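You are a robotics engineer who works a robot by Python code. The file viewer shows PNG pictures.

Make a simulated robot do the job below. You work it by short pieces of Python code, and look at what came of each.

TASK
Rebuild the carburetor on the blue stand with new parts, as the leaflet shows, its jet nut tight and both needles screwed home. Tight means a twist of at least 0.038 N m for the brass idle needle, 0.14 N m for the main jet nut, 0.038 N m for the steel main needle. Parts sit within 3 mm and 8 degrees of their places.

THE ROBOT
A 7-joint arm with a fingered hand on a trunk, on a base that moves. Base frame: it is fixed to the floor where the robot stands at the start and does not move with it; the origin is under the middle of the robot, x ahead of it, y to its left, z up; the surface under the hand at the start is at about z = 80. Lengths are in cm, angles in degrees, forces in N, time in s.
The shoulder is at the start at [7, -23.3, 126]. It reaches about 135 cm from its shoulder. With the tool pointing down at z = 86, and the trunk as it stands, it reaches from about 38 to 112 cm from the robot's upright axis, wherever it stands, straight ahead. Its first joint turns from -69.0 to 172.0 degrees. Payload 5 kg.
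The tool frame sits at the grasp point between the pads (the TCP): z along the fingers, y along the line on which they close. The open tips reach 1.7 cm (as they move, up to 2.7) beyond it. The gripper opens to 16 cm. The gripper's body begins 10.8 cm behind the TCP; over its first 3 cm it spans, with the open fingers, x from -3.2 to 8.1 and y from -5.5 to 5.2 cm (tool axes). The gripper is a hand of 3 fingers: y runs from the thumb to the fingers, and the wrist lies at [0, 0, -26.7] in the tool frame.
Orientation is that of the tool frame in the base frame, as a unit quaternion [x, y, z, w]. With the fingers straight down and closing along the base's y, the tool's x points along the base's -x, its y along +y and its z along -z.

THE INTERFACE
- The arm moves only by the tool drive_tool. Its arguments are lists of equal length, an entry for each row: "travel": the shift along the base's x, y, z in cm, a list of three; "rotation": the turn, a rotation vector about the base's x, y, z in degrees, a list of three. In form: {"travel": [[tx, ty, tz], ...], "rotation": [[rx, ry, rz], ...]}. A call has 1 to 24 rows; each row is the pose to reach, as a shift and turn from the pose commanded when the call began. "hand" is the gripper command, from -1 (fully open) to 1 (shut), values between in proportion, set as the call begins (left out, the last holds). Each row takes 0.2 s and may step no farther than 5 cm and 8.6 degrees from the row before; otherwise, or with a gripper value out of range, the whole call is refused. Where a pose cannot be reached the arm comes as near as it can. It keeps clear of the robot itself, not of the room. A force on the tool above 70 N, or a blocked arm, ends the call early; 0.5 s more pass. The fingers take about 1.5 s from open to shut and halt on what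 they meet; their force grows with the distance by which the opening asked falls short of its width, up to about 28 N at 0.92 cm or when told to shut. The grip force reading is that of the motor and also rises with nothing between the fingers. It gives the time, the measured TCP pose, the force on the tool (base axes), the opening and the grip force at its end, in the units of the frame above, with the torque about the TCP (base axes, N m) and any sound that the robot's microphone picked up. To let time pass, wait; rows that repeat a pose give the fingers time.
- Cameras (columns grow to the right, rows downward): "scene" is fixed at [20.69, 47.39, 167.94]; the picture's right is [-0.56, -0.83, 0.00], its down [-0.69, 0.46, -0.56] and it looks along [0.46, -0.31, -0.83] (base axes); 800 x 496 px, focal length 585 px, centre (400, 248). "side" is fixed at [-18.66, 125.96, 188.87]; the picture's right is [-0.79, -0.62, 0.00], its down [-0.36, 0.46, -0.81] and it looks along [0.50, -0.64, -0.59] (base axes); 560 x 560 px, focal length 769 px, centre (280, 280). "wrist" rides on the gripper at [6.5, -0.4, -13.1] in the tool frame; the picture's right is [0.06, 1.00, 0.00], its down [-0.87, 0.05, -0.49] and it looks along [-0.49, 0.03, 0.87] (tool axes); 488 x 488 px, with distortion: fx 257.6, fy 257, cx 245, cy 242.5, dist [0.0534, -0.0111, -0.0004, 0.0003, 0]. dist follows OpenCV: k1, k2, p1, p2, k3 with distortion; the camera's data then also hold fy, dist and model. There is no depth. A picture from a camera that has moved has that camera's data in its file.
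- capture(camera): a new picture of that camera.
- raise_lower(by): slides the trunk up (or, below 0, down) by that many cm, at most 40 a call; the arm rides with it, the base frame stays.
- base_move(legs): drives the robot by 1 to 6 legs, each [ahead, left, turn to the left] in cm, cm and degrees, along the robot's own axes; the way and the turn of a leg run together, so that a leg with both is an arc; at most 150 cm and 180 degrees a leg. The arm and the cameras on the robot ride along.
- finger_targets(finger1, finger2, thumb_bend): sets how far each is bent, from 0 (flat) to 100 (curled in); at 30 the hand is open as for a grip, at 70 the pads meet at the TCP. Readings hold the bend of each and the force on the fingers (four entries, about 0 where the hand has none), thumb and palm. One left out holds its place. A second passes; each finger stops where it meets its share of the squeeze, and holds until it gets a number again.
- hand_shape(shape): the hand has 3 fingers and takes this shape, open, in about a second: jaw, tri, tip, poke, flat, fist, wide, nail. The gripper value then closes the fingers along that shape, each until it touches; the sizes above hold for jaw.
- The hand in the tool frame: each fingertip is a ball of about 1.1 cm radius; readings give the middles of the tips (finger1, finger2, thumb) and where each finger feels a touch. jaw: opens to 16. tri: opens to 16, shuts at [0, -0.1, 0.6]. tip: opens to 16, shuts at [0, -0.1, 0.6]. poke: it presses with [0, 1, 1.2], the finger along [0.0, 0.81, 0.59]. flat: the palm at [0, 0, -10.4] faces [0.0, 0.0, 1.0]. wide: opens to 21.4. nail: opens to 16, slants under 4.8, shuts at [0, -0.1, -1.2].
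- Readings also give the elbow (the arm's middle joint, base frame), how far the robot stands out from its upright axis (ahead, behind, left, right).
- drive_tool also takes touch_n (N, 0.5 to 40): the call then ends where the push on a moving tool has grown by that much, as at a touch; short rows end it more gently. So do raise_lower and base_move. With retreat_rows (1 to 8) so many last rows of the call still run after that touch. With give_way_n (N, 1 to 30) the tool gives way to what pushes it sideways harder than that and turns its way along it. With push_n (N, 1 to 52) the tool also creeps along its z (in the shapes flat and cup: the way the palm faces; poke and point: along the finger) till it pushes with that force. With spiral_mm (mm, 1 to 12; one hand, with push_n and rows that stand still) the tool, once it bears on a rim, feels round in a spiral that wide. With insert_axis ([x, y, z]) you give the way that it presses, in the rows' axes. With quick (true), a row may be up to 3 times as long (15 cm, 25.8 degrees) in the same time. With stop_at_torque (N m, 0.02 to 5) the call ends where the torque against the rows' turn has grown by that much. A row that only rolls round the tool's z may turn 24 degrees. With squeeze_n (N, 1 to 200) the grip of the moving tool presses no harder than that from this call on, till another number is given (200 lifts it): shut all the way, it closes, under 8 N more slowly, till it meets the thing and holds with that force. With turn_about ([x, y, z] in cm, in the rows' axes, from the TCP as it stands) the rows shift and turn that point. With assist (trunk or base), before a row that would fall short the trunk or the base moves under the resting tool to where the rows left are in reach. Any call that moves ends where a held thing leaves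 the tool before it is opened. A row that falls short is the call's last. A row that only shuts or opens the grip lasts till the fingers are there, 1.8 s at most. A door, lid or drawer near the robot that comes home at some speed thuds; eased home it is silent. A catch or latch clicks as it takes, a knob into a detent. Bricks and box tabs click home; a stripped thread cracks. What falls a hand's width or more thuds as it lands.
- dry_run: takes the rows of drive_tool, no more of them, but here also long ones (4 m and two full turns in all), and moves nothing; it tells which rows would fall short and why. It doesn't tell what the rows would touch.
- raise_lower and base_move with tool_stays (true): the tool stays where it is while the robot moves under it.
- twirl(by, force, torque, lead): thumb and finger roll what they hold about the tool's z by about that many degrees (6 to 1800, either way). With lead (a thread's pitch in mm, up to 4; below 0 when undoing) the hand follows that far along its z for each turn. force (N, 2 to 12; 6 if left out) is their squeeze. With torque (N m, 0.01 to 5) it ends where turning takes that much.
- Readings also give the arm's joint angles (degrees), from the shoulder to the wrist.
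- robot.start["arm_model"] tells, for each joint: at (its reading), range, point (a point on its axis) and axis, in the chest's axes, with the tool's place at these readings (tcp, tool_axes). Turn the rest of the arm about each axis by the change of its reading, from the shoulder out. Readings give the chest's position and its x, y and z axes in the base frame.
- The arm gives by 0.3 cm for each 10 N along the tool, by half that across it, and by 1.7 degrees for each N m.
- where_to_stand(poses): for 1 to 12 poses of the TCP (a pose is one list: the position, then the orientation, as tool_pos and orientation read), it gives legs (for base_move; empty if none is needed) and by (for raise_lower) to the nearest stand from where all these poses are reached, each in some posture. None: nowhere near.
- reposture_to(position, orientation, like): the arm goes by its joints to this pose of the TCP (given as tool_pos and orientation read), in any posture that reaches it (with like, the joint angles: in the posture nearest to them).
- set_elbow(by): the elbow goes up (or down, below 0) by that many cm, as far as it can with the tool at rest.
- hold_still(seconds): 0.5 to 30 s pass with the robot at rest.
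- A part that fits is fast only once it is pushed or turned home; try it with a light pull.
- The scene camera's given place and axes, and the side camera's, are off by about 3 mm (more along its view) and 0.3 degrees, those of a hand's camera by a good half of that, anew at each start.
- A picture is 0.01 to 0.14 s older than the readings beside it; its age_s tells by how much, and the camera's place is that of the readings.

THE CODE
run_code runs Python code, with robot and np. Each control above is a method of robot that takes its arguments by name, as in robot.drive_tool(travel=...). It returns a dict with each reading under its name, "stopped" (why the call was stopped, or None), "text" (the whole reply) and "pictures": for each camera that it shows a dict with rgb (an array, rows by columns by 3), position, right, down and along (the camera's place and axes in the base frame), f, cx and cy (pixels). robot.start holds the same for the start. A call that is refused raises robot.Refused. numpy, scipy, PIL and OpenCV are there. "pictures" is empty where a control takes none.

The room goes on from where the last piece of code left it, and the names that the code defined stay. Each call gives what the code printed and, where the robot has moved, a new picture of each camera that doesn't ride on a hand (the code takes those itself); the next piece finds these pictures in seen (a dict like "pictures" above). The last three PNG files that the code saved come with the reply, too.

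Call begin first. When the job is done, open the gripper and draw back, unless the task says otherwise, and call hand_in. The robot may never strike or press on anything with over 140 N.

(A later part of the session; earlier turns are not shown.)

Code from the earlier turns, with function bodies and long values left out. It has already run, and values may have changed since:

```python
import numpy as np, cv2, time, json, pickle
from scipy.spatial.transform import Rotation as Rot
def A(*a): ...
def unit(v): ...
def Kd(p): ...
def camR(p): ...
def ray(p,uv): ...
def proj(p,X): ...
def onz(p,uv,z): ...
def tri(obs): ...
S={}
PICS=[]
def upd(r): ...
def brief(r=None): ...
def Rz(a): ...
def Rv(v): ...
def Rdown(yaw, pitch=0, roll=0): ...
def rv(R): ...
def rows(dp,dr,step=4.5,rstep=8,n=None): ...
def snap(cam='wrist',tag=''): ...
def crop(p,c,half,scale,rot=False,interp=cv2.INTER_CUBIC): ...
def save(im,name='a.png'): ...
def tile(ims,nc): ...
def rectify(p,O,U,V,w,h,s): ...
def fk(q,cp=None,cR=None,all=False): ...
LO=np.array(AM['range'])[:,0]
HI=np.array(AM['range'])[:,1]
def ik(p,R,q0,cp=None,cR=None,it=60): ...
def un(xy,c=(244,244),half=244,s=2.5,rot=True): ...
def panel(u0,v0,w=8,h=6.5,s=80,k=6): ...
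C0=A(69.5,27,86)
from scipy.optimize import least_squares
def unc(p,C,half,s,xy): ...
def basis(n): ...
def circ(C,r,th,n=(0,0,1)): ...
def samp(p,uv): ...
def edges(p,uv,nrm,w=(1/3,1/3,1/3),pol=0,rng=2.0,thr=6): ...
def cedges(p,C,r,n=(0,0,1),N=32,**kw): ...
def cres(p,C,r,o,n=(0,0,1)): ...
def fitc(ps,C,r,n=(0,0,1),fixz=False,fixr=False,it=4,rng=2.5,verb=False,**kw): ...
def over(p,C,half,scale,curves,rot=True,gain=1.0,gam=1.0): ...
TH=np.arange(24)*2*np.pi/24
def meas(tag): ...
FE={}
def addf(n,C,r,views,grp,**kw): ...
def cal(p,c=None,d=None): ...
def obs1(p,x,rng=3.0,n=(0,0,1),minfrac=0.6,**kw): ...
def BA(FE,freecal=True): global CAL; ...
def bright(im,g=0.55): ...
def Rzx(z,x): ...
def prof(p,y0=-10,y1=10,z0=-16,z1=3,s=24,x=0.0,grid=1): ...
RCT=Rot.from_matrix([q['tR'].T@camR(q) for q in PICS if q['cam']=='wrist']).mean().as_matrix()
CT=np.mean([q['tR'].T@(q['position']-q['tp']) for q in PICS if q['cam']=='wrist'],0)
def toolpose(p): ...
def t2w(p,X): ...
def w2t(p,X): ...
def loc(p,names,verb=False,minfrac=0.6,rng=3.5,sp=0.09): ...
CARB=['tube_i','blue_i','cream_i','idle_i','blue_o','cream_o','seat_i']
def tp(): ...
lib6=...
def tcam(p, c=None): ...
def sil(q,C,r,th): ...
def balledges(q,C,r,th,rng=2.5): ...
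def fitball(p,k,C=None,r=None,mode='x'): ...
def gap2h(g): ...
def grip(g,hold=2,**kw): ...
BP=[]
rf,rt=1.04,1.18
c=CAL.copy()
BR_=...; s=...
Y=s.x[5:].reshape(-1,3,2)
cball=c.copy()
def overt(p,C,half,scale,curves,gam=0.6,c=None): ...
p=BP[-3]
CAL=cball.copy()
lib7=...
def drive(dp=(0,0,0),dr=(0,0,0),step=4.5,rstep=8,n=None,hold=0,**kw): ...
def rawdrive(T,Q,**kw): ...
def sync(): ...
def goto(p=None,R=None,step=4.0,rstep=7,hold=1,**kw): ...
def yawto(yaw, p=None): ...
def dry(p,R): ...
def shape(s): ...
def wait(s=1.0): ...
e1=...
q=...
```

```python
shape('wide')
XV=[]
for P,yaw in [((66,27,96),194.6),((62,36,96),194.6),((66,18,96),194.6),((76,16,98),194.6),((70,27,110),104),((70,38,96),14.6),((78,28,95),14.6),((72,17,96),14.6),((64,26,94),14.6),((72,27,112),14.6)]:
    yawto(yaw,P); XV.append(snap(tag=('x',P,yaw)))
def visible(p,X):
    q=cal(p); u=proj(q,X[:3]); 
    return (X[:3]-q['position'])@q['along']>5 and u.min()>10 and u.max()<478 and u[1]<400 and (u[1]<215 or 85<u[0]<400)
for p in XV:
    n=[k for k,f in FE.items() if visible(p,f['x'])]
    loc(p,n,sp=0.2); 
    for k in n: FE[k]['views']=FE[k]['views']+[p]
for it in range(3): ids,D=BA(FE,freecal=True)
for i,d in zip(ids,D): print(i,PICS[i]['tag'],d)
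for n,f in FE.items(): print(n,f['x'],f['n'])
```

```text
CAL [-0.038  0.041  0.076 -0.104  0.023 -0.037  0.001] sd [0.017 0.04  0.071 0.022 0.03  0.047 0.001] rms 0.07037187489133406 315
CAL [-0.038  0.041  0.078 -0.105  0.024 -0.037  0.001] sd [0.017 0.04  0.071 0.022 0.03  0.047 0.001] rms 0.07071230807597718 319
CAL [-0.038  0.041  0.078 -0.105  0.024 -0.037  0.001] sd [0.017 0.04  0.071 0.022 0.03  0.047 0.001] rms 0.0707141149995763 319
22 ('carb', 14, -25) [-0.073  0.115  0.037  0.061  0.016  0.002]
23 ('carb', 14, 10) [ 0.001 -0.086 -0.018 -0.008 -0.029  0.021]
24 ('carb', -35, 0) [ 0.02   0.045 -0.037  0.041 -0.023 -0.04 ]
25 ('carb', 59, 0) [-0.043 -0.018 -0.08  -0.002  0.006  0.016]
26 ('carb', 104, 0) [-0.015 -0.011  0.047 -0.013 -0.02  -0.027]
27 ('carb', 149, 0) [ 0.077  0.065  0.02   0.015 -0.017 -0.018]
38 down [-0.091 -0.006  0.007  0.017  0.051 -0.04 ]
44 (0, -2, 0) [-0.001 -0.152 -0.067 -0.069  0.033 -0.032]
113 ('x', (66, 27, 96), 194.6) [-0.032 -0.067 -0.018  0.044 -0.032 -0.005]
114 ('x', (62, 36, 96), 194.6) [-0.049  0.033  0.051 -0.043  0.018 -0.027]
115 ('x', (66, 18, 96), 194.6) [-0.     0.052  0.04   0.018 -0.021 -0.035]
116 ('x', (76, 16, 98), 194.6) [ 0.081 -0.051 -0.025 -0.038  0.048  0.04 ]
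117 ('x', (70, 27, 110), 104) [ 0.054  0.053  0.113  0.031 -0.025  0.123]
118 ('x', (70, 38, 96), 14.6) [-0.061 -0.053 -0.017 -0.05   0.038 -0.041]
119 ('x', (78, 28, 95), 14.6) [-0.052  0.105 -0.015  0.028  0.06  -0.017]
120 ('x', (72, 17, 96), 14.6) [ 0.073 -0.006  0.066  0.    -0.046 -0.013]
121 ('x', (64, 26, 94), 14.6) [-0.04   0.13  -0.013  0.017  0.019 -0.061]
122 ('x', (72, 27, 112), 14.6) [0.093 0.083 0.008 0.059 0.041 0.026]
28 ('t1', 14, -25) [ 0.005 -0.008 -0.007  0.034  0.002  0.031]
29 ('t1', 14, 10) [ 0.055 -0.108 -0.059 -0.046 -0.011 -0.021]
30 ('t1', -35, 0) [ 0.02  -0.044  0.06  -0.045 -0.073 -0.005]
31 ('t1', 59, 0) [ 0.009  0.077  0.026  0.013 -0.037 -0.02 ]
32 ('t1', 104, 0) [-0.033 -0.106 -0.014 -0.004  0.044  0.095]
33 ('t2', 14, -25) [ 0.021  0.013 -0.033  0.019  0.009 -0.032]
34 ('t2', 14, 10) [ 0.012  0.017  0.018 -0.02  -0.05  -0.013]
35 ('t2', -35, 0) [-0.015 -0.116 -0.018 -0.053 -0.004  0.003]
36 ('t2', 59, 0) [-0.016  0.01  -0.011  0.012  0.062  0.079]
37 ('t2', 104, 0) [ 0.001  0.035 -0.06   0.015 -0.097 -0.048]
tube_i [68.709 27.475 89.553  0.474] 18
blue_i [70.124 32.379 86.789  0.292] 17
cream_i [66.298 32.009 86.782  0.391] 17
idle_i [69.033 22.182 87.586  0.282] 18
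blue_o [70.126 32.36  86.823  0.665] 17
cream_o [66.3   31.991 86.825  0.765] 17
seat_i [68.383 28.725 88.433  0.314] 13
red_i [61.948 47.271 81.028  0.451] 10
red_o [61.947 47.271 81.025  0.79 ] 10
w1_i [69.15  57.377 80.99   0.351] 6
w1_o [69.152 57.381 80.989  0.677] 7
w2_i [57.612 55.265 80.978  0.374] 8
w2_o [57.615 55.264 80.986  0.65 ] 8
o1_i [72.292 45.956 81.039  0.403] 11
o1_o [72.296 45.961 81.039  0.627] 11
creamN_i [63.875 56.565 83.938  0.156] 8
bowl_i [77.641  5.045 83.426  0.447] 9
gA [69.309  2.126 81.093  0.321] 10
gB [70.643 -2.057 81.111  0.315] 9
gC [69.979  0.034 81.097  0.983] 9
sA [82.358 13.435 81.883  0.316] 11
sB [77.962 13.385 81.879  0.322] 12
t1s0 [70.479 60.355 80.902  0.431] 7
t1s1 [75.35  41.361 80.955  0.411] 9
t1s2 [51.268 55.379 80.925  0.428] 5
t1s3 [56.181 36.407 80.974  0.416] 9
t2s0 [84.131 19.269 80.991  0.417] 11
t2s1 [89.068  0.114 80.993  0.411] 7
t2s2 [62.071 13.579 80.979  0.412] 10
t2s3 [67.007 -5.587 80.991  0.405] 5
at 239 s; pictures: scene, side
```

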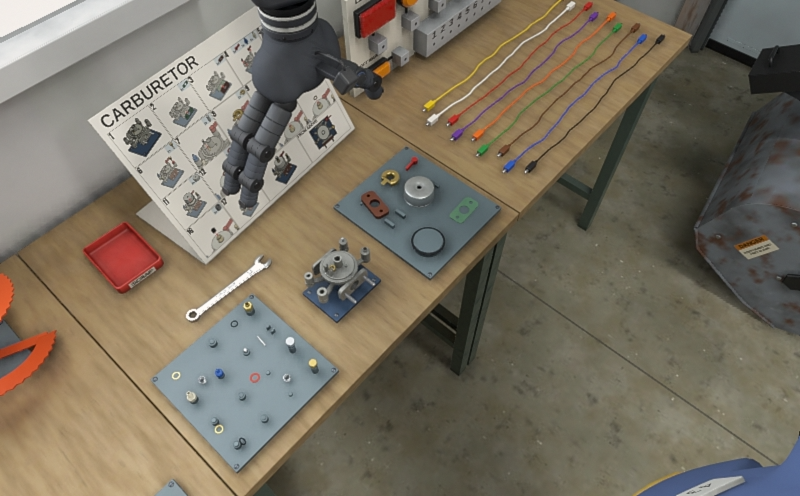

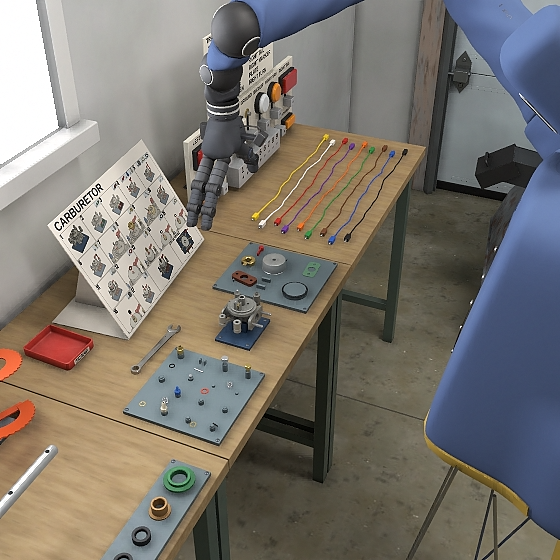

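```python
CAL=A(-0.052,0.035,0.15,-0.11,0.03,-0.04,0.0005)
for it in range(2): ids,D=BA(FE,freecal=False)
for n,f in FE.items(): print(n,f['x'],f['n'])
c=CAL.copy()
E=[]
for p in BP:
    for k in range(3):
        q=tcam(p); Cf,n=fitball(p,k); th=np.radians(np.linspace(-70,70,29)+(0 if k==2 else 180)); E.append((p,k,Cf,balledges(q,Cf,BR_[k],th,1.25)))
def f(x):
    r=[]; Y=x[2:].reshape(-1,2)
    for (p,k,Cf,(t,e,nr)),y in zip(E,Y):
        q=tcam(p); C=A([1.5,-1.5,0][k],y[0],y[1])
        d=((proj(q,sil(q,C,x[0] if k<2 else x[1],t))-e)*nr).sum(1)/0.2
        r.append(np.sign(d)*np.sqrt(np.log1p(d*d))); r.append((y-A(p['tips'][k][1:]))/0.05)
    return np.concatenate(r)
s=least_squares(f,np.r_[BR_[0],BR_[2],np.concatenate([e[2][1:] for e in E])],max_nfev=10); print(s.x[:2]); BR_=[s.x[0],s.x[0],s.x[1]]
print(np.mean(s.x[2:].reshape(-1,3,2)-np.array([p['tips'] for p in BP])[:,:,1:],0))
q0=A(131.7, 17.0, -127.8, 121.7, -49.9, 21.9, -95.3)
for cp in [(-15,28,126),(-25,28,126),(-25,28,110),(-15,28,110),(-20,40,126),(-20,40,110),(-25,15,115),(-10,45,120)]:
    q=q0; out=[]
    for P,R in [((70,-2,82),Rdown(198)),((62,22,95),Rdown(194.6)),((60,22,92),Rdown(194.6,-30)),((60,22,90),Rdown(194.6,-60)),((60,22,85.3),Rdown(194.6,-90)),((66,26,85.3),Rdown(194.6,-90))]:
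        q,e,m=ik(A(P),R,q,A(cp),np.eye(3),40); out.append(round(m) if e<0.3 else 'x')
    print(cp,out,q.round(),fk(q,A(cp),np.eye(3),True)[2][3].round())
```

```text
CAL [-0.052  0.035  0.15  -0.11   0.03  -0.04   0.   ] sd [0. 0. 0. 0. 0. 0. 0.] rms 0.0702572639962865 318
CAL [-0.052  0.035  0.15  -0.11   0.03  -0.04   0.   ] sd [0. 0. 0. 0. 0. 0. 0.] rms 0.07073204856289246 319
tube_i [68.721 27.477 89.501  0.474] 18
blue_i [70.135 32.379 86.738  0.292] 17
cream_i [66.311 32.009 86.732  0.39 ] 17
idle_i [69.046 22.187 87.536  0.282] 18
blue_o [70.137 32.36  86.773  0.665] 17
cream_o [66.313 31.99  86.775  0.764] 17
seat_i [68.395 28.726 88.382  0.313] 13
red_i [61.962 47.262 80.98   0.451] 10
red_o [61.962 47.263 80.977  0.789] 10
w1_i [69.16  57.364 80.942  0.351] 6
w1_o [69.161 57.368 80.941  0.677] 7
w2_i [57.628 55.251 80.932  0.374] 8
w2_o [57.631 55.25  80.94   0.65 ] 8
o1_i [72.301 45.95  80.992  0.402] 11
o1_o [72.304 45.955 80.992  0.626] 11
creamN_i [63.887 56.551 83.89   0.156] 8
bowl_i [77.651  5.059 83.377  0.447] 9
gA [69.324  2.142 81.045  0.321] 10
gB [70.657 -2.038 81.064  0.315] 9
gC [69.993  0.052 81.05   0.983] 9
sA [82.364 13.445 81.835  0.316] 11
sB [77.971 13.395 81.83   0.322] 12
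t1s0 [70.487 60.341 80.854  0.431] 7
t1s1 [75.357 41.358 80.907  0.411] 9
t1s2 [51.288 55.364 80.878  0.428] 5
t1s3 [56.2   36.404 80.926  0.416] 9
t2s0 [84.136 19.276 80.944  0.417] 11
t2s1 [89.071  0.133 80.946  0.411] 7
t2s2 [62.088 13.588 80.931  0.412] 10
t2s3 [67.024 -5.566 80.944  0.405] 5
[1.026 1.196]
[[ 0.01   0.045]
 [ 0.021 -0.003]
 [ 0.024 -0.039]]
(-15, 28, 126) [18, 16, 19, 14, 'x', 'x'] [  77.   22. -141.  109.   84.  -56. -172.] [ 42. -14. 112.]
(-25, 28, 126) [16, 17, 23, 22, 'x', 'x'] [  91.   13. -147.   98.   82.  -63. -172.] [ 37.  -6. 124.]
(-25, 28, 110) [15, 15, 20, 21, 'x', 'x'] [ 108.   16. -147.  112.   69.  -68. -172.] [ 34.  -8. 124.]
(-15, 28, 110) [13, 15, 18, 9, 11, 6] [ 110.   10. -141.  123.  -70.  -97.  -59.] [ 45.  -2. 126.]
(-20, 40, 126) [10, 15, 22, 4, 'x', 'x'] [  87.   29. -147.  106.   84.  -48. -172.] [ 36.  -9. 121.]
(-20, 40, 110) [10, 13, 17, 13, 'x', 'x'] [ 104.   35. -147.  120.   74.  -53. -172.] [ 33. -13. 119.]
(-25, 15, 115) [18, 17, 21, 28, 2, 'x'] [ 112.   -9. -147.  105.  -32.  -82.  -80.] [ 33.   3. 133.]
(-10, 45, 120) [11, 12, 13, 5, 'x', 'x'] [  75.   51. -132.  124.   77.  -37. -172.] [ 32. -20. 108.]
at 239 s; pictures: none, as the robot has not moved
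```

```python
rng=np.random.default_rng(0)
def best(P,R,cp,n=6):
    o=[]
    for i in range(n):
        q,e,m=ik(A(P),R,np.clip(A(80,30,-90,110,-20,-50,-90)+rng.normal(0,35,7),LO,HI),A(cp),np.eye(3),40)
        if e<0.1: o.append((m,q))
    return max(o,key=lambda t:t[0]) if o else (None,None)
t=time.time()
for cp in [(-15,28,100),(-25,28,100),(-35,28,100),(-25,28,112),(-35,28,112),(-35,28,126),(-25,15,100),(-25,40,100),(-25,28,90)]:
    m,q=best((63,24,85.3),Rdown(194.6,-90),cp)
    if m is None: print(cp,'none'); continue
    el=fk(q,A(cp),np.eye(3),True)[2][3].round(); out=[]; qq=q
    for P,R in [((60,22,90),Rdown(194.6,-70)),((60,22,92),Rdown(194.6,-45)),((60,22,94),Rdown(194.6,-20)),((62,22,95),Rdown(194.6)),((70,-2,82),Rdown(198))]:
        qq,e,mm=ik(A(P),R,qq,A(cp),np.eye(3),30); out.append(round(mm) if e<0.3 else 'x')
    print(cp,round(m),q.round(),el,out,qq.round())
print(time.time()-t)
print(robot.where_to_stand(poses=[[63,24,85.3]+Rot.from_matrix(Rdown(194.6,-90)).as_quat().tolist(),[70,-2,82]+Rot.from_matrix(Rdown(198)).as_quat().tolist()])['text'])
```

```text
(-15, 28, 100) 11 [ 118.   16. -136.  133.  -71.  -92.  -64.] [ 41.  -8. 124.] [6, 16, 15, 14, 11] [ 125.   33. -129.   87.  -73.   29. -149.]
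(-25, 28, 100) none
(-35, 28, 100) 5 [ 112.   27. -142.  109.   34.  -60. -167.] [ 20. -19. 116.] [31, 24, 17, 2, 'x'] [ 112.    8. -147.   37.  -72.   57. -171.]
(-25, 28, 112) none
(-35, 28, 112) none
(-35, 28, 126) 21 [ 13.  -2. -10.  95.  -5. -18.  92.] [-12.   8.  72.] [28, 13, 2, 'x', 8] [  55.    3.    2.   52.    2. -107.   66.]
(-25, 15, 100) 4 [ 121.    8. -143.  117.   -3.  -79. -121.] [ 31. -13. 127.] [24, 19, 17, 16, 14] [ 120.   15. -133.   69.  -68.   40. -148.]
(-25, 40, 100) none
(-25, 28, 90) 9 [ 122.   34. -138.  124.   22.  -66. -163.] [ 24. -24. 113.] [19, 18, 15, 8, 2] [ 128.   18. -145.   65.  -70.   50. -160.]
2.2328529357910156
legs: []
by: 0.0
at 239 s; pictures: scene, side
```

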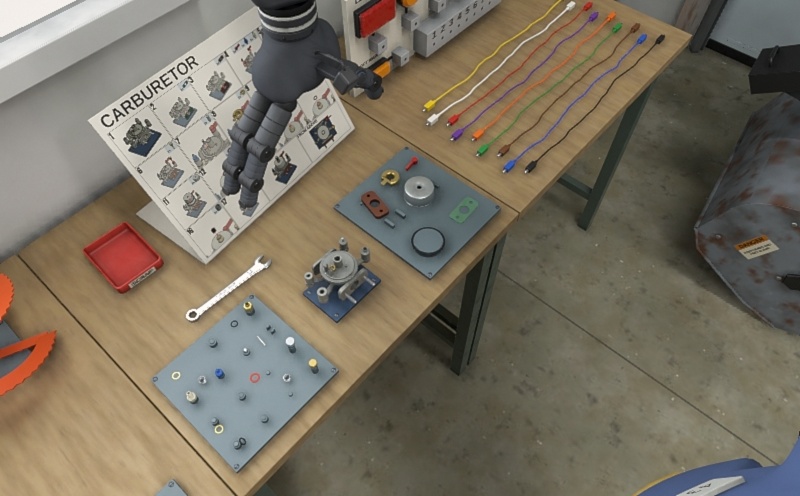

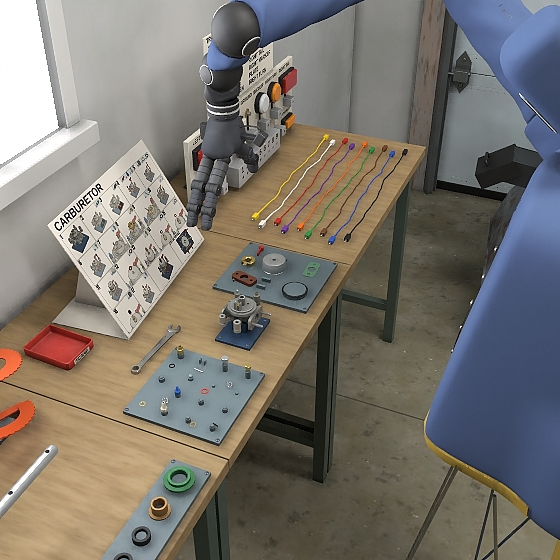

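```python
def ik2(p,R,q0,cp,cR=np.eye(3)):
    mid=(LO+HI)/2; hw=(HI-LO)/2
    def f(q):
        pp,RR=fk(q,cp,cR); m=np.minimum(q-LO,HI-q)
        return np.r_[(p-pp)*10,rv(R@RR.T)*5,np.exp(-m/15),(q-q0)*0.003]
    s=least_squares(f,np.clip(q0,LO+.1,HI-.1),bounds=(LO,HI),max_nfev=25); q=s.x
    return q,np.linalg.norm(s.fun[:6])/10,np.minimum(q-LO,HI-q).min()
t=time.time()
for cp in [(-10,28,100),(-15,28,100),(-20,28,100),(-15,20,100),(-20,15,100),(-15,10,105),(-20,20,92),(-10,15,92),(-25,5,105),(-15,20,112)]:
    q=A(125,33,-129,87,-73,29,-149); out=[]
    for P,R in [((70,-2,82),Rdown(198)),((62,22,95),Rdown(194.6))]+[((60,22,95-a/10),Rdown(194.6,-a)) for a in (20,40,55,70,80)]+[((60,23,85.3),Rdown(194.6,-90)),((66,26,85.3),Rdown(194.6,-90))]:
        q,e,m=ik2(A(P),R,q,A(cp)); out.append(round(m) if e<0.1 else 'x')
    print(cp,out,q.round(),fk(q,A(cp),np.eye(3),True)[2][3].round(),round(time.time()-t))
```

```text
(-10, 28, 100) [14, 19, 24, 12, 4, 0, 'x', 2, 10] [ 114.   22. -129.  134.  -63.  -93.  -80.] [ 46. -13. 120.] 1
(-15, 28, 100) [14, 19, 24, 18, 10, 6, 5, 'x', 'x'] [ 119.   25. -147.  129.   41.  -76. -172.] [ 38. -16. 123.] 3
(-20, 28, 100) [13, 12, 24, 24, 16, 12, 11, 'x', 'x'] [ 117.   25. -147.  123.   42.  -71. -172.] [ 34. -16. 121.] 4
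(-15, 20, 100) [16, 21, 26, 21, 13, 9, 9, 10, 18] [ 115.   13. -129.  125.  -57.  -87.  -82.] [ 43. -12. 122.] 5
(-20, 15, 100) [16, 19, 26, 28, 22, 18, 17, 19, 11] [ 120.    6. -136.  118.  -35.  -80.  -95.] [ 36. -11. 126.] 6
(-15, 10, 105) [19, 22, 28, 25, 19, 16, 2, 'x', 'x'] [ 123.  -23. -146.  115.  -84.  -69.  -24.] [ 36.  11. 130.] 7
(-20, 20, 92) [12, 15, 25, 29, 21, 15, 13, 14, 12] [ 124.   18. -135.  123.   -8.  -75. -127.] [ 33. -18. 121.] 8
(-10, 15, 92) [15, 19, 25, 21, 12, 7, 5, 'x', 'x'] [ 140.  -23. -144.  129.  -84.  -63.  -15.] [ 31.  16. 129.] 9
(-25, 5, 105) [15, 13, 26, 28, 26, 22, 19, 20, 15] [ 110.    1. -132.  104.  -19.  -78. -115.] [ 35. -16. 122.] 10
(-15, 20, 112) [19, 16, 27, 19, 14, 12, 13, 12, 13] [ 104.    8. -134.  119.  -64.  -96.  -73.] [ 46.  -8. 124.] 11
at 239 s; pictures: none, as the robot has not moved
```

```python
shape('wide')
yawto(150,(62,-12,122)); goto(None,Rdown(165,20)); p=snap(); print(S['r']['joint angles'],S['r']['elbow'])
box=[np.array([[x,y,0] for x in np.arange(-50,29,3) for y in(-16,56)]+[[x,y,0] for y in np.arange(-16,57,3) for x in(-50,28)],float)]
save(over(p,p['position']+p['along']*50,244,2.4,box,gam=0.7),'a.png')
```

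```text
SHORT by [-0.02 -0.14  0.15] [0.21  1.711 1.47 ] [150.3, 40.9, -145.8, 104.4, -84.4, 53.4, -125.1]
[150.3, 40.9, -145.8, 104.4, -84.4, 53.4, -125.1] [31.28, -30.36, 163.24]
at 247 s; pictures: scene, side, a.png
```

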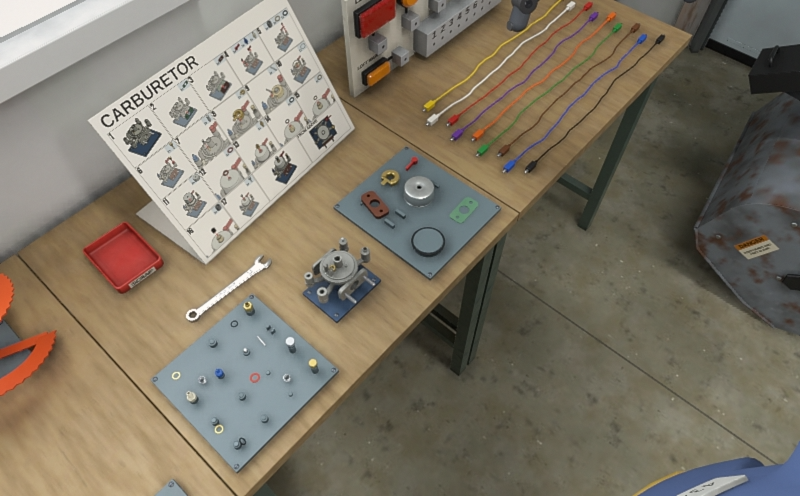

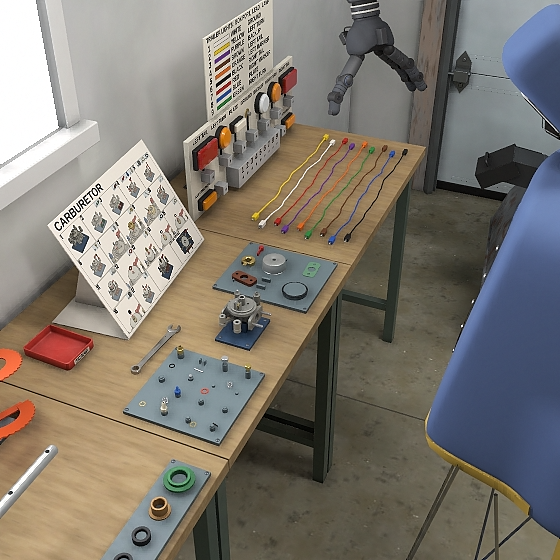

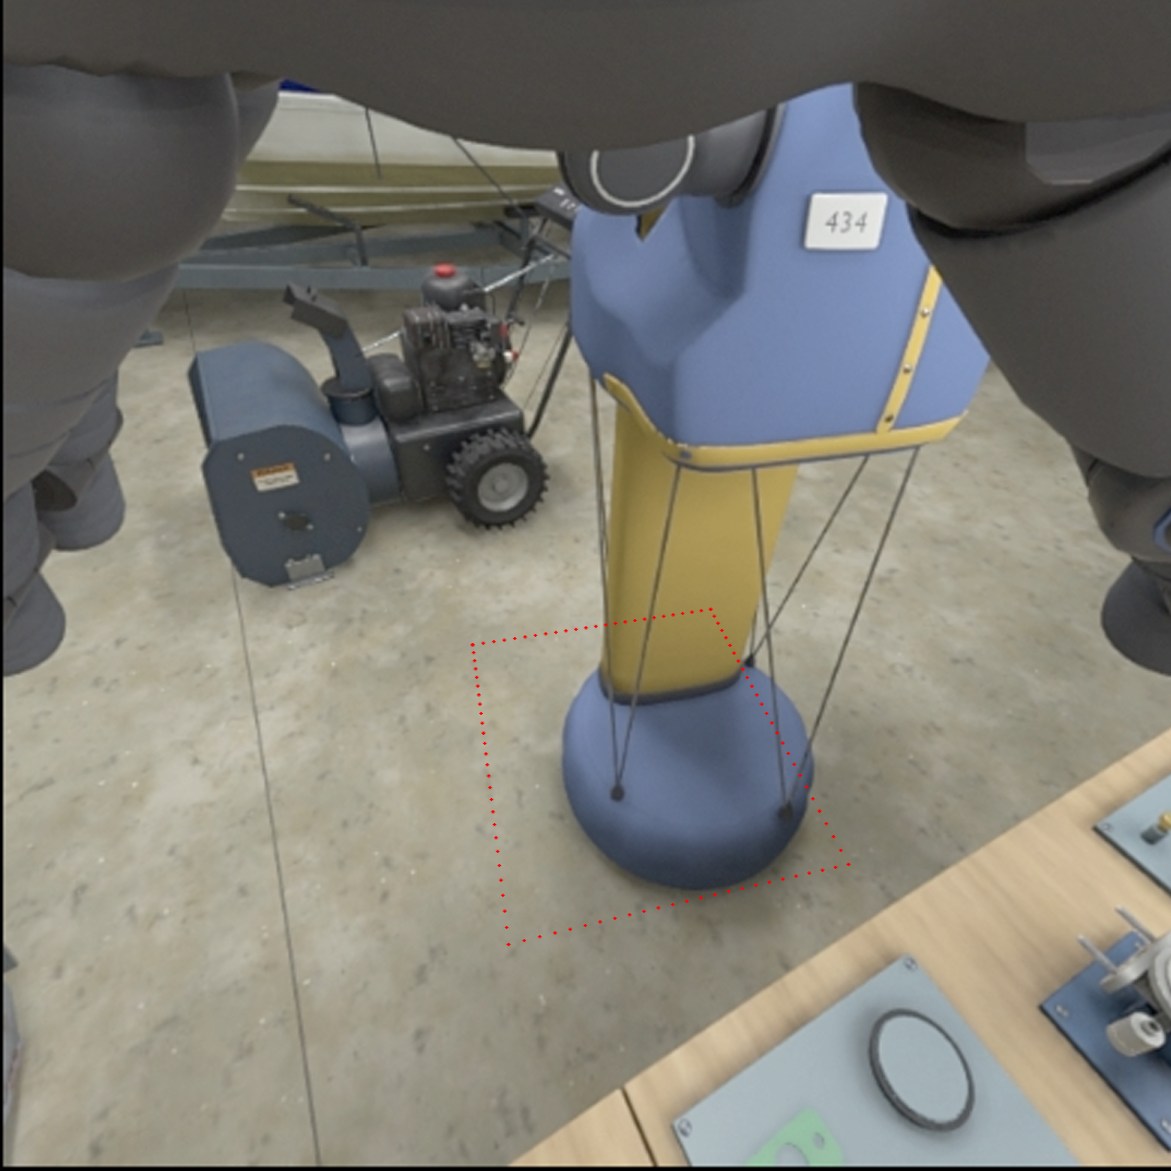

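```python
goto((62,-5,118),Rdown(165)); shape('jaw'); yawto(194.6,(62,22,106))
r=upd(robot.base_move(legs=[[-21,-15,0]],tool_stays=True)); print(r['robot x, y, heading'],r['stopped'],r['tool_pos'])
r=upd(robot.raise_lower(by=-21,tool_stays=True)); print(r['text']); sync()
print(dry((58,22,92),Rdown(194.6,-60))); print(dry((58,23,87),Rdown(194.6,-90)))
```

```text
[-20.83, 12.98, -0.1] None [62.06, 21.94, 105.95]
time: 261.4
tool_pos: [62.07, 21.96, 105.99]
orientation: [0.992, 0.127, 0.004, -0.001]
wrist_force: [0.1, 0.3, -0.3]
torque: [0.02, 0.0, 0.0]
finger_gap: 15.89
gripper_force: 0.1
shape: jaw
bend: [30.0, 30.0, 30.0]
finger forces: [0.0, 0.1, 0.1, 0.1, 0.1, 0.0]
fingertips: [[1.46, 9.02, 0.59], [-1.51, 9.01, 0.61], [0.03, -9.2, 0.49]]
joint angles: [136.2, 0.0, -127.1, 75.2, -67.7, 53.0, -124.4]
elbow: [26.48, -7.0, 145.03]
trunk travel left (down, up): [-44.9, 49.1]
robot x, y, heading: [-20.81, 12.99, -0.1]
stands out: [91.6, 28.0, 28.0, 31.8]
chest position: [-20.38, 13.27, 105.85]
chest axes: [[1.0, -0.0038, -0.0047], [0.0038, 1.0, 0.0013], [0.0047, -0.0013, 1.0]]
every row is in reach
fingertips at the last pose, as now bent (base frame): [[61.5, 13.6, 93.0], [60.0, 13.3, 90.4], [56.1, 31.0, 91.7]]
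would fall short: row 12 (row 12: joint 5 at its end (1 is at the shoulder); short by 1.3 cm and 6.0 degrees; another posture of the arm reaches the last pose; with assist the robot looks for a place from which the rows are in reach)
fingertips at the last pose, as now bent (base frame): [[60.8, 14.5, 88.5], [60.8, 14.5, 85.5], [56.1, 32.1, 87.0]]
at 261 s; pictures: scene, side
```

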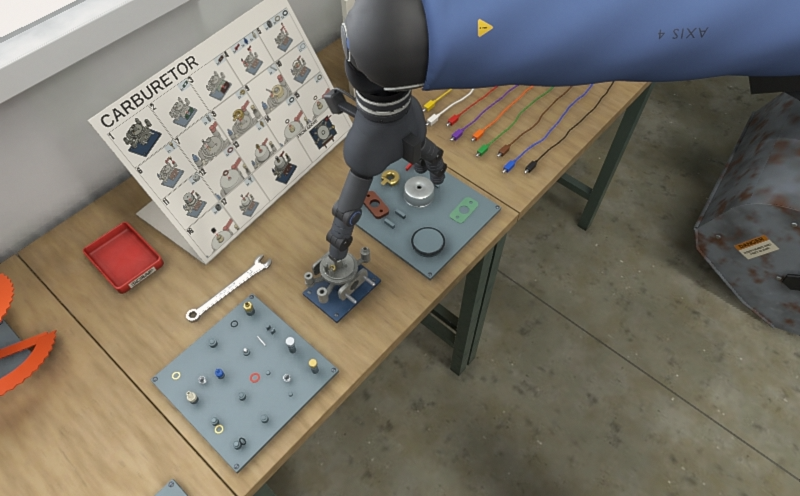

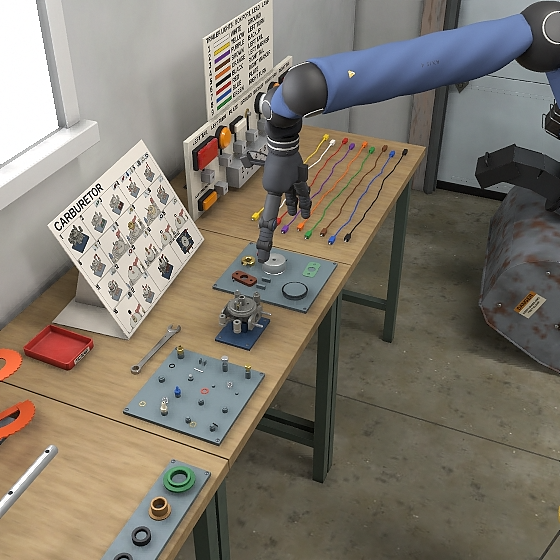

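```python
FV=[]
goto((63,26,96),Rdown(194.6,-30)); FV.append(snap(tag='f30')); print(S['r']['joint angles'],S['r']['elbow'])
goto((61,25.3,92),Rdown(194.6,-60)); FV.append(snap(tag='f60')); print(S['r']['joint angles'],S['r']['elbow'])
for p in FV: loc(p,CARB,verb=True,sp=0.2,rng=5)
r=upd(robot.set_elbow(by=-12)); print(r['joint angles'],r['elbow'],r['tool_pos'])
print(dry((58,24.5,87),Rdown(194.6,-90)))
cur=[circ(f['x'][:3],f['x'][3],TH) for f in FE.values()]
save(tile([over(p,C0,90,4,cur) for p in FV],2),'a.png')
```

```text
[131.6, 8.6, -119.5, 100.9, -53.5, 6.5, -100.8] [29.45, -15.4, 141.77]
[129.5, 7.7, -125.0, 119.4, -50.1, -38.6, -86.9] [30.64, -14.63, 139.94]
loc [ 0.068 -0.01  -0.032  0.024  0.005 -0.057] [('tube_i', np.float64(0.1)), ('blue_i', np.float64(0.06)), ('cream_i', np.float64(0.07)), ('idle_i', np.float64(0.17)), ('blue_o', np.float64(0.1)), ('cream_o', np.float64(0.08)), ('seat_i', np.float64(0.05))]
loc [ 0.073 -0.084  0.182 -0.05  -0.004  0.031] [('tube_i', np.float64(0.24)), ('blue_i', np.float64(0.11)), ('cream_i', np.float64(0.22)), ('idle_i', np.float64(0.04)), ('blue_o', np.float64(0.05)), ('cream_o', np.float64(0.11)), ('seat_i', np.float64(0.02))]
[114.9, 15.3, -107.6, 118.5, -66.3, -43.9, -93.5] [36.17, -21.55, 128.22] [60.91, 25.5, 92.01]
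every row is in reach
fingertips at the last pose, as now bent (base frame): [[60.8, 16.0, 88.5], [60.8, 16.0, 85.5], [56.1, 33.6, 87.0]]
at 266 s; pictures: scene, side, a.png
```

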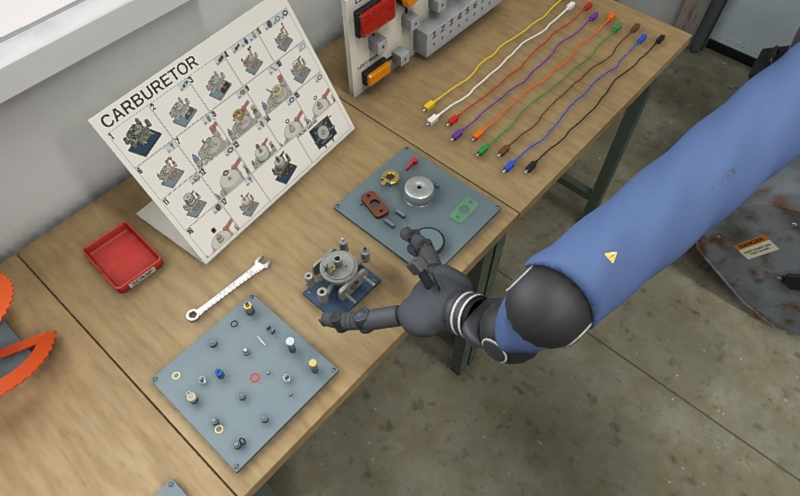

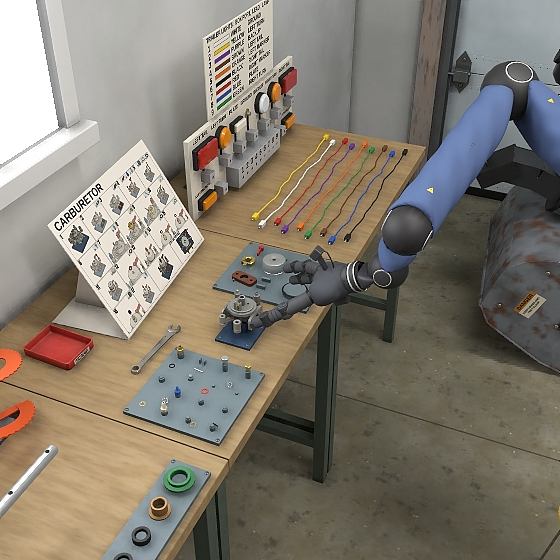

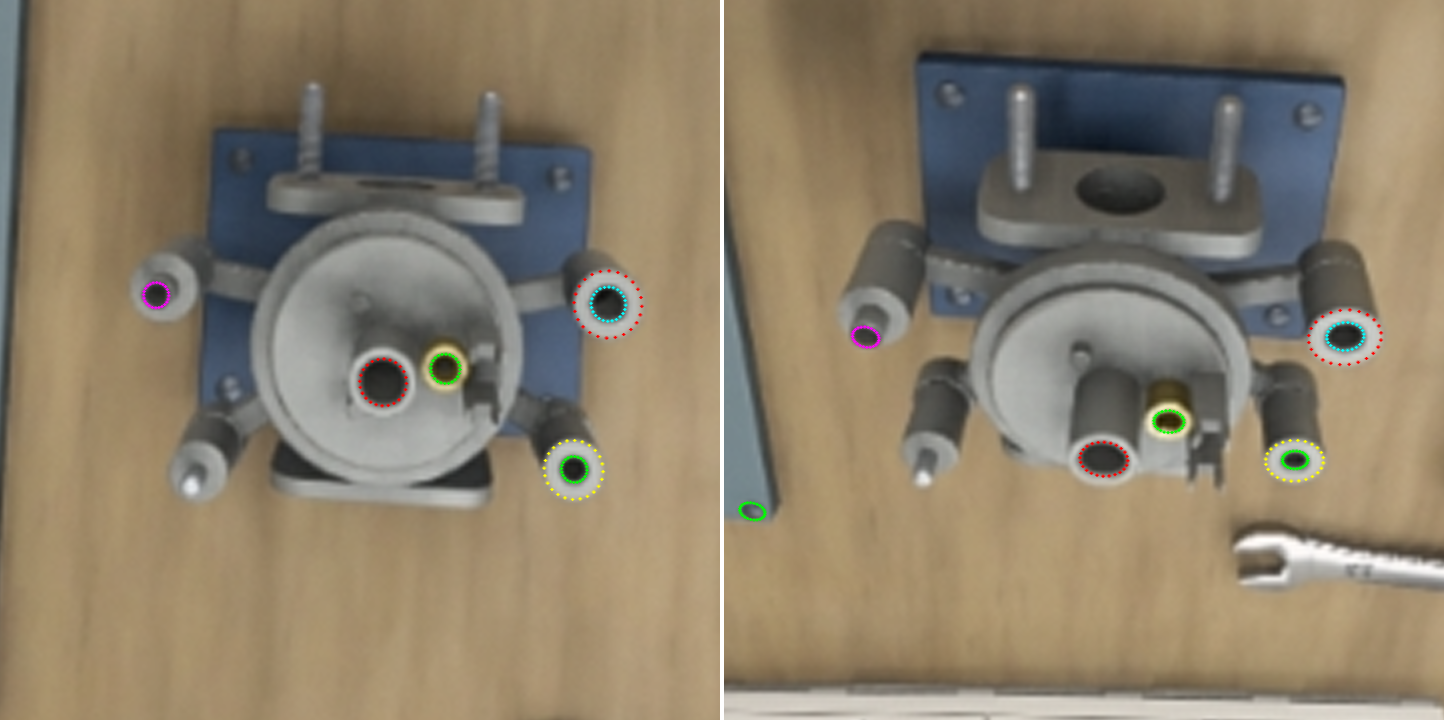

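```python
goto((58,24.7,88),Rdown(194.6,-90)); print(S['r']['joint angles'],S['r']['elbow'])
FV.append(snap(tag='f90a'))
goto((63,26,87),Rdown(194.6,-90)); FV.append(snap(tag='f90b')); print(S['r']['joint angles'],S['r']['elbow']); brief()
goto((66,27,90),Rdown(194.6,-75)); FV.append(snap(tag='f75')); brief()
goto((58,24.7,90),Rdown(194.6,-80))
for p in FV[2:]: loc(p,CARB+['t1s1','t2s0'],verb=True,sp=0.2,rng=4,minfrac=0.5)
save(over(FV[3],(67,27,86),(130,90),5.5,cur[:0],rot=False,gam=0.8),'a.png')
save(over(FV[4],(68.7,27.4,87),(130,90),5.5,cur[:0],rot=False,gam=0.8),'b.png')
```

```text
SHORT by [-0.43  0.   -0.85] [ 1.333 -5.304 -0.203] [127.3, -19.1, -143.6, 122.9, -83.9, -67.6, -24.2]
[127.3, -19.1, -143.6, 122.9, -83.9, -67.6, -24.2] [29.44, 10.4, 135.47]
SHORT by [ 4.08  1.27 -1.51] [ 1.171 -4.672 -0.123] [127.2, -20.0, -144.6, 122.0, -83.9, -67.7, -23.2]
[127.2, -20.0, -144.6, 122.0, -83.9, -67.7, -23.2] [29.14, 10.98, 135.39]
t 269.6 pos [58.92, 24.73, 88.51] q [0.73, 0.094, 0.671, -0.087] F [-0.1, -0.6, 0.6] T [-0.01, -0.01, -0.01] gap 15.89 gf 0.0 ff [0.0, 0.0, 0.0, 0.0, 0.1, 0.1] stop None
t 270.9 pos [65.96, 27.26, 90.14] q [0.786, 0.099, 0.605, -0.076] F [-0.1, -1.0, 0.6] T [-0.01, -0.03, -0.01] gap 15.89 gf 0.0 ff [0.0, 0.1, 0.0, 0.0, 0.0, 0.1] stop None
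loc [ 0.011 -0.154 -0.018 -0.048 -0.02  -0.011] [('tube_i', np.float64(0.02)), ('blue_i', np.float64(0.2)), ('cream_i', np.float64(0.13)), ('idle_i', np.float64(0.3)), ('blue_o', np.float64(0.04)), ('cream_o', np.float64(0.03)), ('seat_i', np.float64(0.07)), ('t1s1', np.float64(0.33)), ('t2s0', np.float64(0.02))]
loc [ 0.072 -0.043 -0.026 -0.015 -0.011 -0.044] [('tube_i', np.float64(0.12)), ('blue_i', np.float64(0.18)), ('cream_i', np.float64(0.2)), ('idle_i', np.float64(0.38)), ('blue_o', np.float64(0.07)), ('cream_o', np.float64(0.04)), ('seat_i', np.float64(0.21)), ('t1s1', np.float64(0.73)), ('t2s0', np.float64(0.05))]
loc [ 0.154  0.082  0.071 -0.147  0.053 -0.084] [('tube_i', np.float64(0.17)), ('blue_i', np.float64(0.02)), ('cream_i', np.float64(0.16)), ('idle_i', np.float64(0.09)), ('blue_o', np.float64(0.08)), ('cream_o', np.float64(0.16)), ('seat_i', np.float64(0.17)), ('t1s1', np.float64(0.07)), ('t2s0', np.float64(0.21))]
at 273 s; pictures: scene, side, a.png, b.png
```

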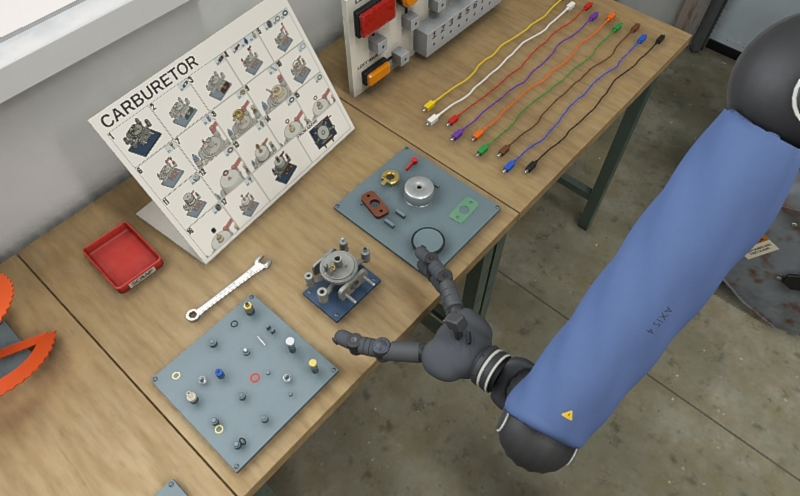

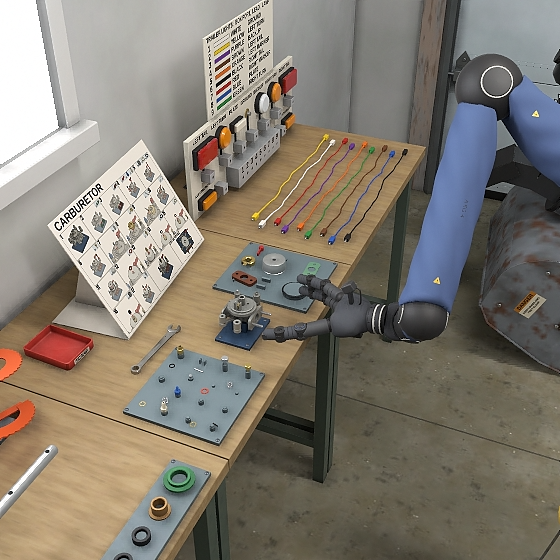

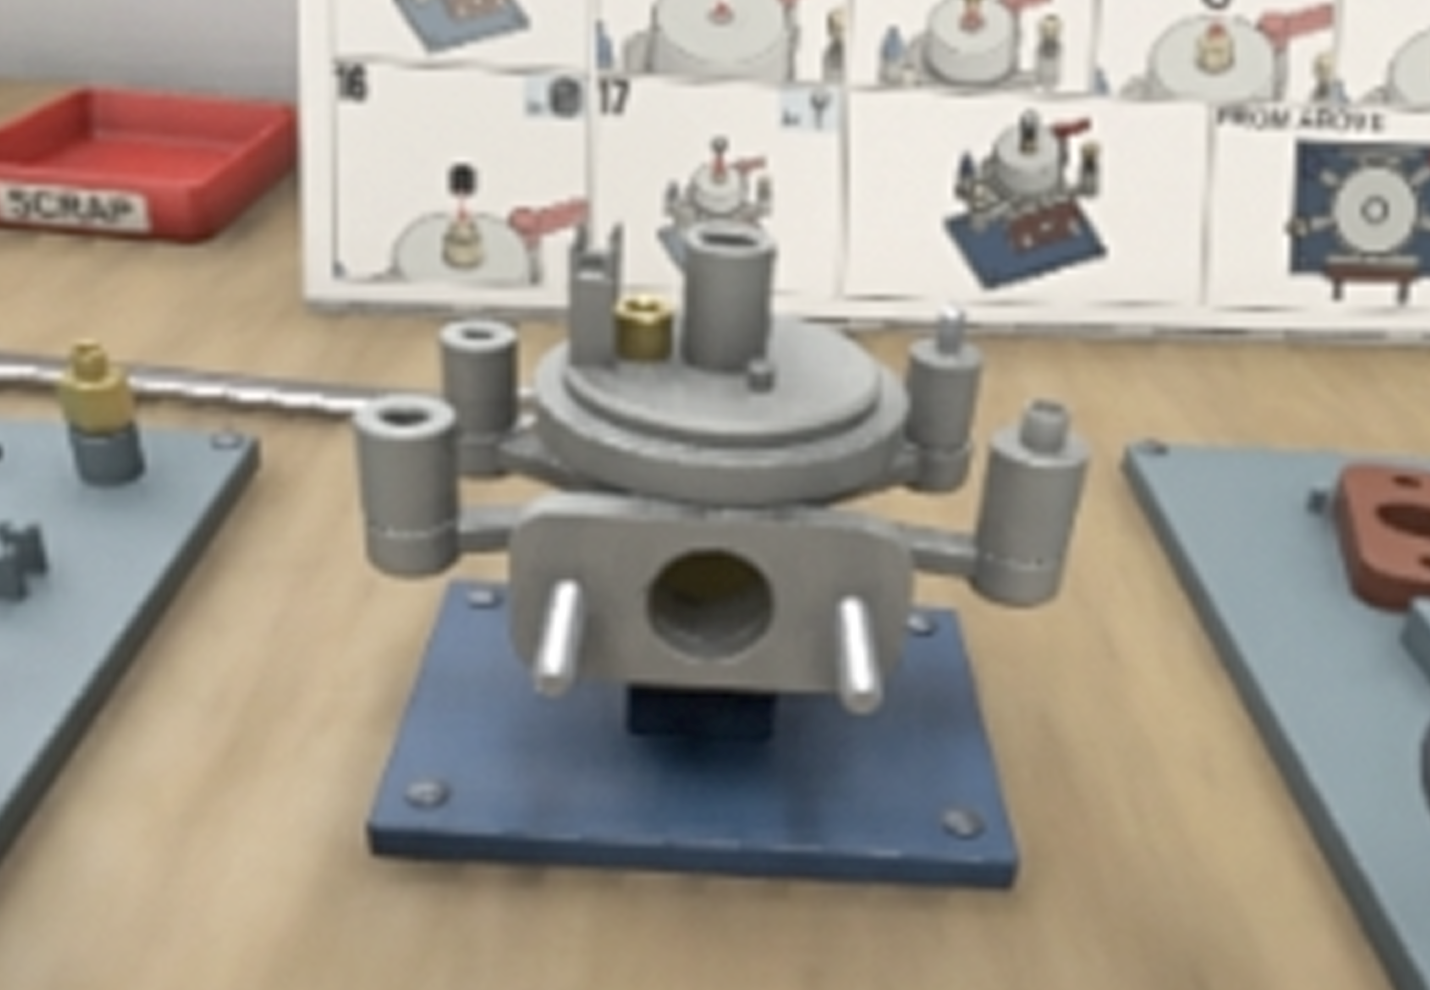

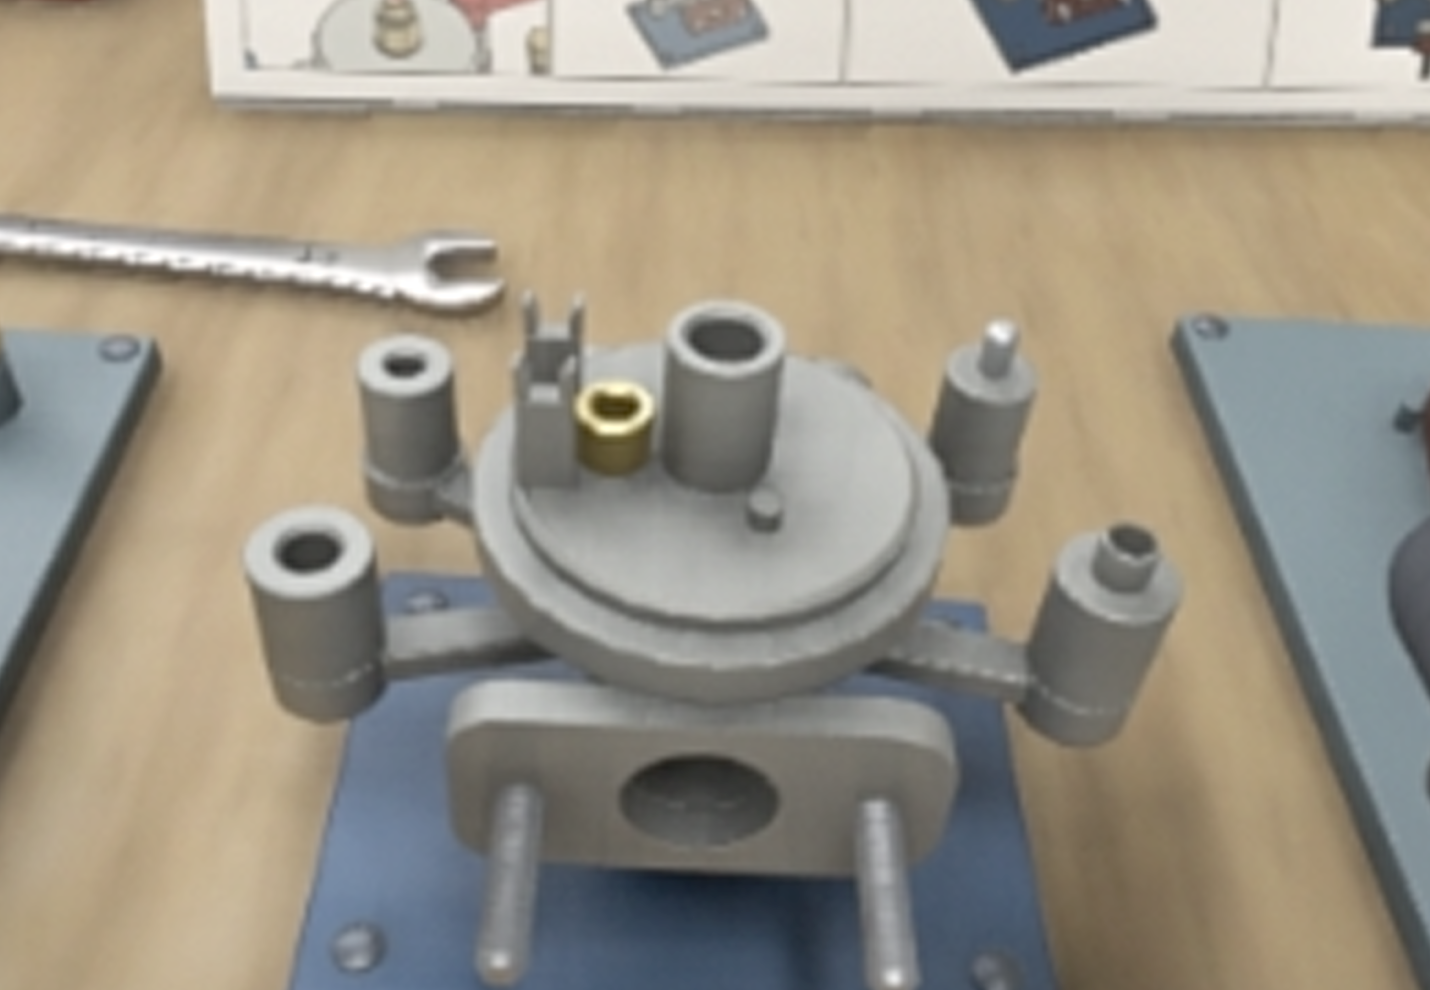

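```python
print(S['r']['joint angles'],S['r']['elbow'])
def swivel(P,R,cp,cR=np.eye(3),n=60):
    out=[]
    for i in range(n):
        q0=np.clip(A(100,15,-110,110,-20,-60,-110)+rng.normal(0,30,7),LO+1,HI-1)
        def f(q):
            pp,RR=fk(q,cp,cR); return np.r_[(P-pp),rv(R@RR.T)*.5,(q-q0)*0.002]
        s=least_squares(f,q0,bounds=(LO,HI),max_nfev=20)
        if np.linalg.norm(s.fun[:6])<0.05: out.append(np.r_[s.x,fk(s.x,cp,cR,True)[2][3],np.minimum(s.x-LO,HI-s.x).min()])
    o=np.array(out); 
    return o[np.argsort(o[:,9])][::max(1,len(o)//7)].round().astype(int) if len(o) else o
for cp in [(-20.4,13.3,105.9),(-30,5,105),(-30,5,95),(-25,-5,105),(-32,-5,100)]:
    print(cp); print(swivel(A(63,25,85),Rdown(194.6,-90),A(cp),n=30))
```

```text
[125.7, -6.7, -133.0, 124.4, -76.3, -66.1, -47.3] [32.57, -0.92, 136.02]
(-20.4, 13.3, 105.9)
[[ 108    5 -129  116  -64  -88  -75   40  -12  122   18]
 [ 110    5 -131  117  -53  -88  -83   40  -12  123   16]
 [ 112    5 -133  117  -43  -87  -91   39  -12  125   14]
 [ 114    5 -137  118  -25  -87 -105   38  -12  126   10]
 [ 115    5 -140  118  -14  -87 -113   38  -12  127    7]
 [ 115    4 -142  118   -7  -87 -119   38  -11  128    5]
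 [ 115    4 -143  118   -4  -87 -121   38  -11  128    4]
 [ 116    4 -144  118    0  -87 -124   38  -11  128    3]]
(-30, 5, 105)
[[  20  -17  -28  102   22  -35   72   -2    0   57    6]
 [ 103    8 -131  102   18  -76 -157   31  -23  116   15]
 [ 104    7 -132  102   16  -76 -153   31  -22  117   15]
 [ 107    5 -133  103    4  -76 -139   31  -20  120   14]
 [ 110    2 -135  102   -7  -76 -126   30  -18  122   12]
 [ 111    1 -135  102  -12  -76 -120   30  -16  123   12]
 [ 113   -3 -137  102  -25  -75 -103   29  -13  125   10]
 [ 117   -9 -141  101  -38  -73  -83   27   -7  127    6]]
(-30, 5, 95)
[[ 101   16 -114  105    8  -73 -164   31  -30  104    8]
 [ 106   13 -118  106   -4  -74 -147   30  -27  109   25]
 [ 108   12 -120  105  -10  -73 -139   30  -26  111   27]
 [ 111    9 -123  105  -17  -73 -129   29  -24  114   24]
 [ 112    8 -124  105  -20  -73 -125   29  -23  115   23]
 [ 115    6 -126  105  -25  -72 -116   28  -21  117   21]
 [ 117    4 -128  105  -29  -71 -110   28  -19  119   19]
 [ 121   -1 -133  104  -35  -69  -96   26  -14  122   14]]
(-25, -5, 105)
[[  98    2 -123  100   14  -82 -161   37  -26  111   11]
 [ 100    1 -122  100    1  -82 -147   37  -26  113   24]
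 [ 100    0 -122  100   -6  -82 -140   37  -25  114   23]
 [ 101    0 -121  100  -12  -82 -135   37  -25  114   23]
 [ 102   -1 -121  100  -19  -82 -128   37  -24  115   22]
 [ 103   -2 -121   99  -29  -81 -118   36  -22  116   21]
 [ 104   -4 -122   99  -38  -80 -108   36  -21  117   19]
 [ 107   -8 -124   97  -53  -78  -89   35  -17  119   15]]
(-32, -5, 100)
[[  52    0  -67   91   45  -51  107   20  -24   67   23]
 [  97    5 -115   94    6  -73 -160   30  -29  106   12]
 [  99    4 -116   94    1  -73 -153   30  -28  107   19]
 [ 101    3 -118   94   -5  -73 -146   30  -27  109   26]
 [ 103    1 -120   94  -13  -73 -135   29  -25  112   24]
 [ 105    0 -121   93  -17  -73 -130   29  -25  113   23]
 [ 108   -3 -124   93  -26  -71 -117   28  -22  116   20]
 [ 111   -7 -128   92  -34  -69 -104   27  -18  119   16]]
at 273 s; pictures: none, as the robot has not moved
```

```python
goto((58,24,98),Rdown(194.6,-45))
r=upd(robot.base_move(legs=[[-8,-14,0]],tool_stays=True)); print(r['robot x, y, heading'],r['stopped'],r['tool_pos'])
r=upd(robot.raise_lower(by=-7,tool_stays=True)); print(r['joint angles'],r['elbow'],r['chest position']); sync()
goto((58,24.7,88),Rdown(194.6,-90)); print(S['r']['joint angles'],S['r']['elbow'])
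print(dry((63,26,86),Rdown(194.6,-90)))
```

```text
[-28.84, -0.69, -0.1] None [57.99, 24.15, 98.03]
[135.5, -1.2, -117.7, 93.9, -52.1, -1.5, -96.2] [18.47, -19.83, 137.82] [-28.53, -0.82, 99.0]
[117.5, -7.7, -123.0, 104.8, -68.4, -71.1, -71.1] [27.9, -13.9, 122.71]
every row is in reach
fingertips at the last pose, as now bent (base frame): [[65.9, 17.5, 87.5], [65.9, 17.5, 84.5], [61.2, 35.1, 86.0]]
at 282 s; pictures: scene, side
```

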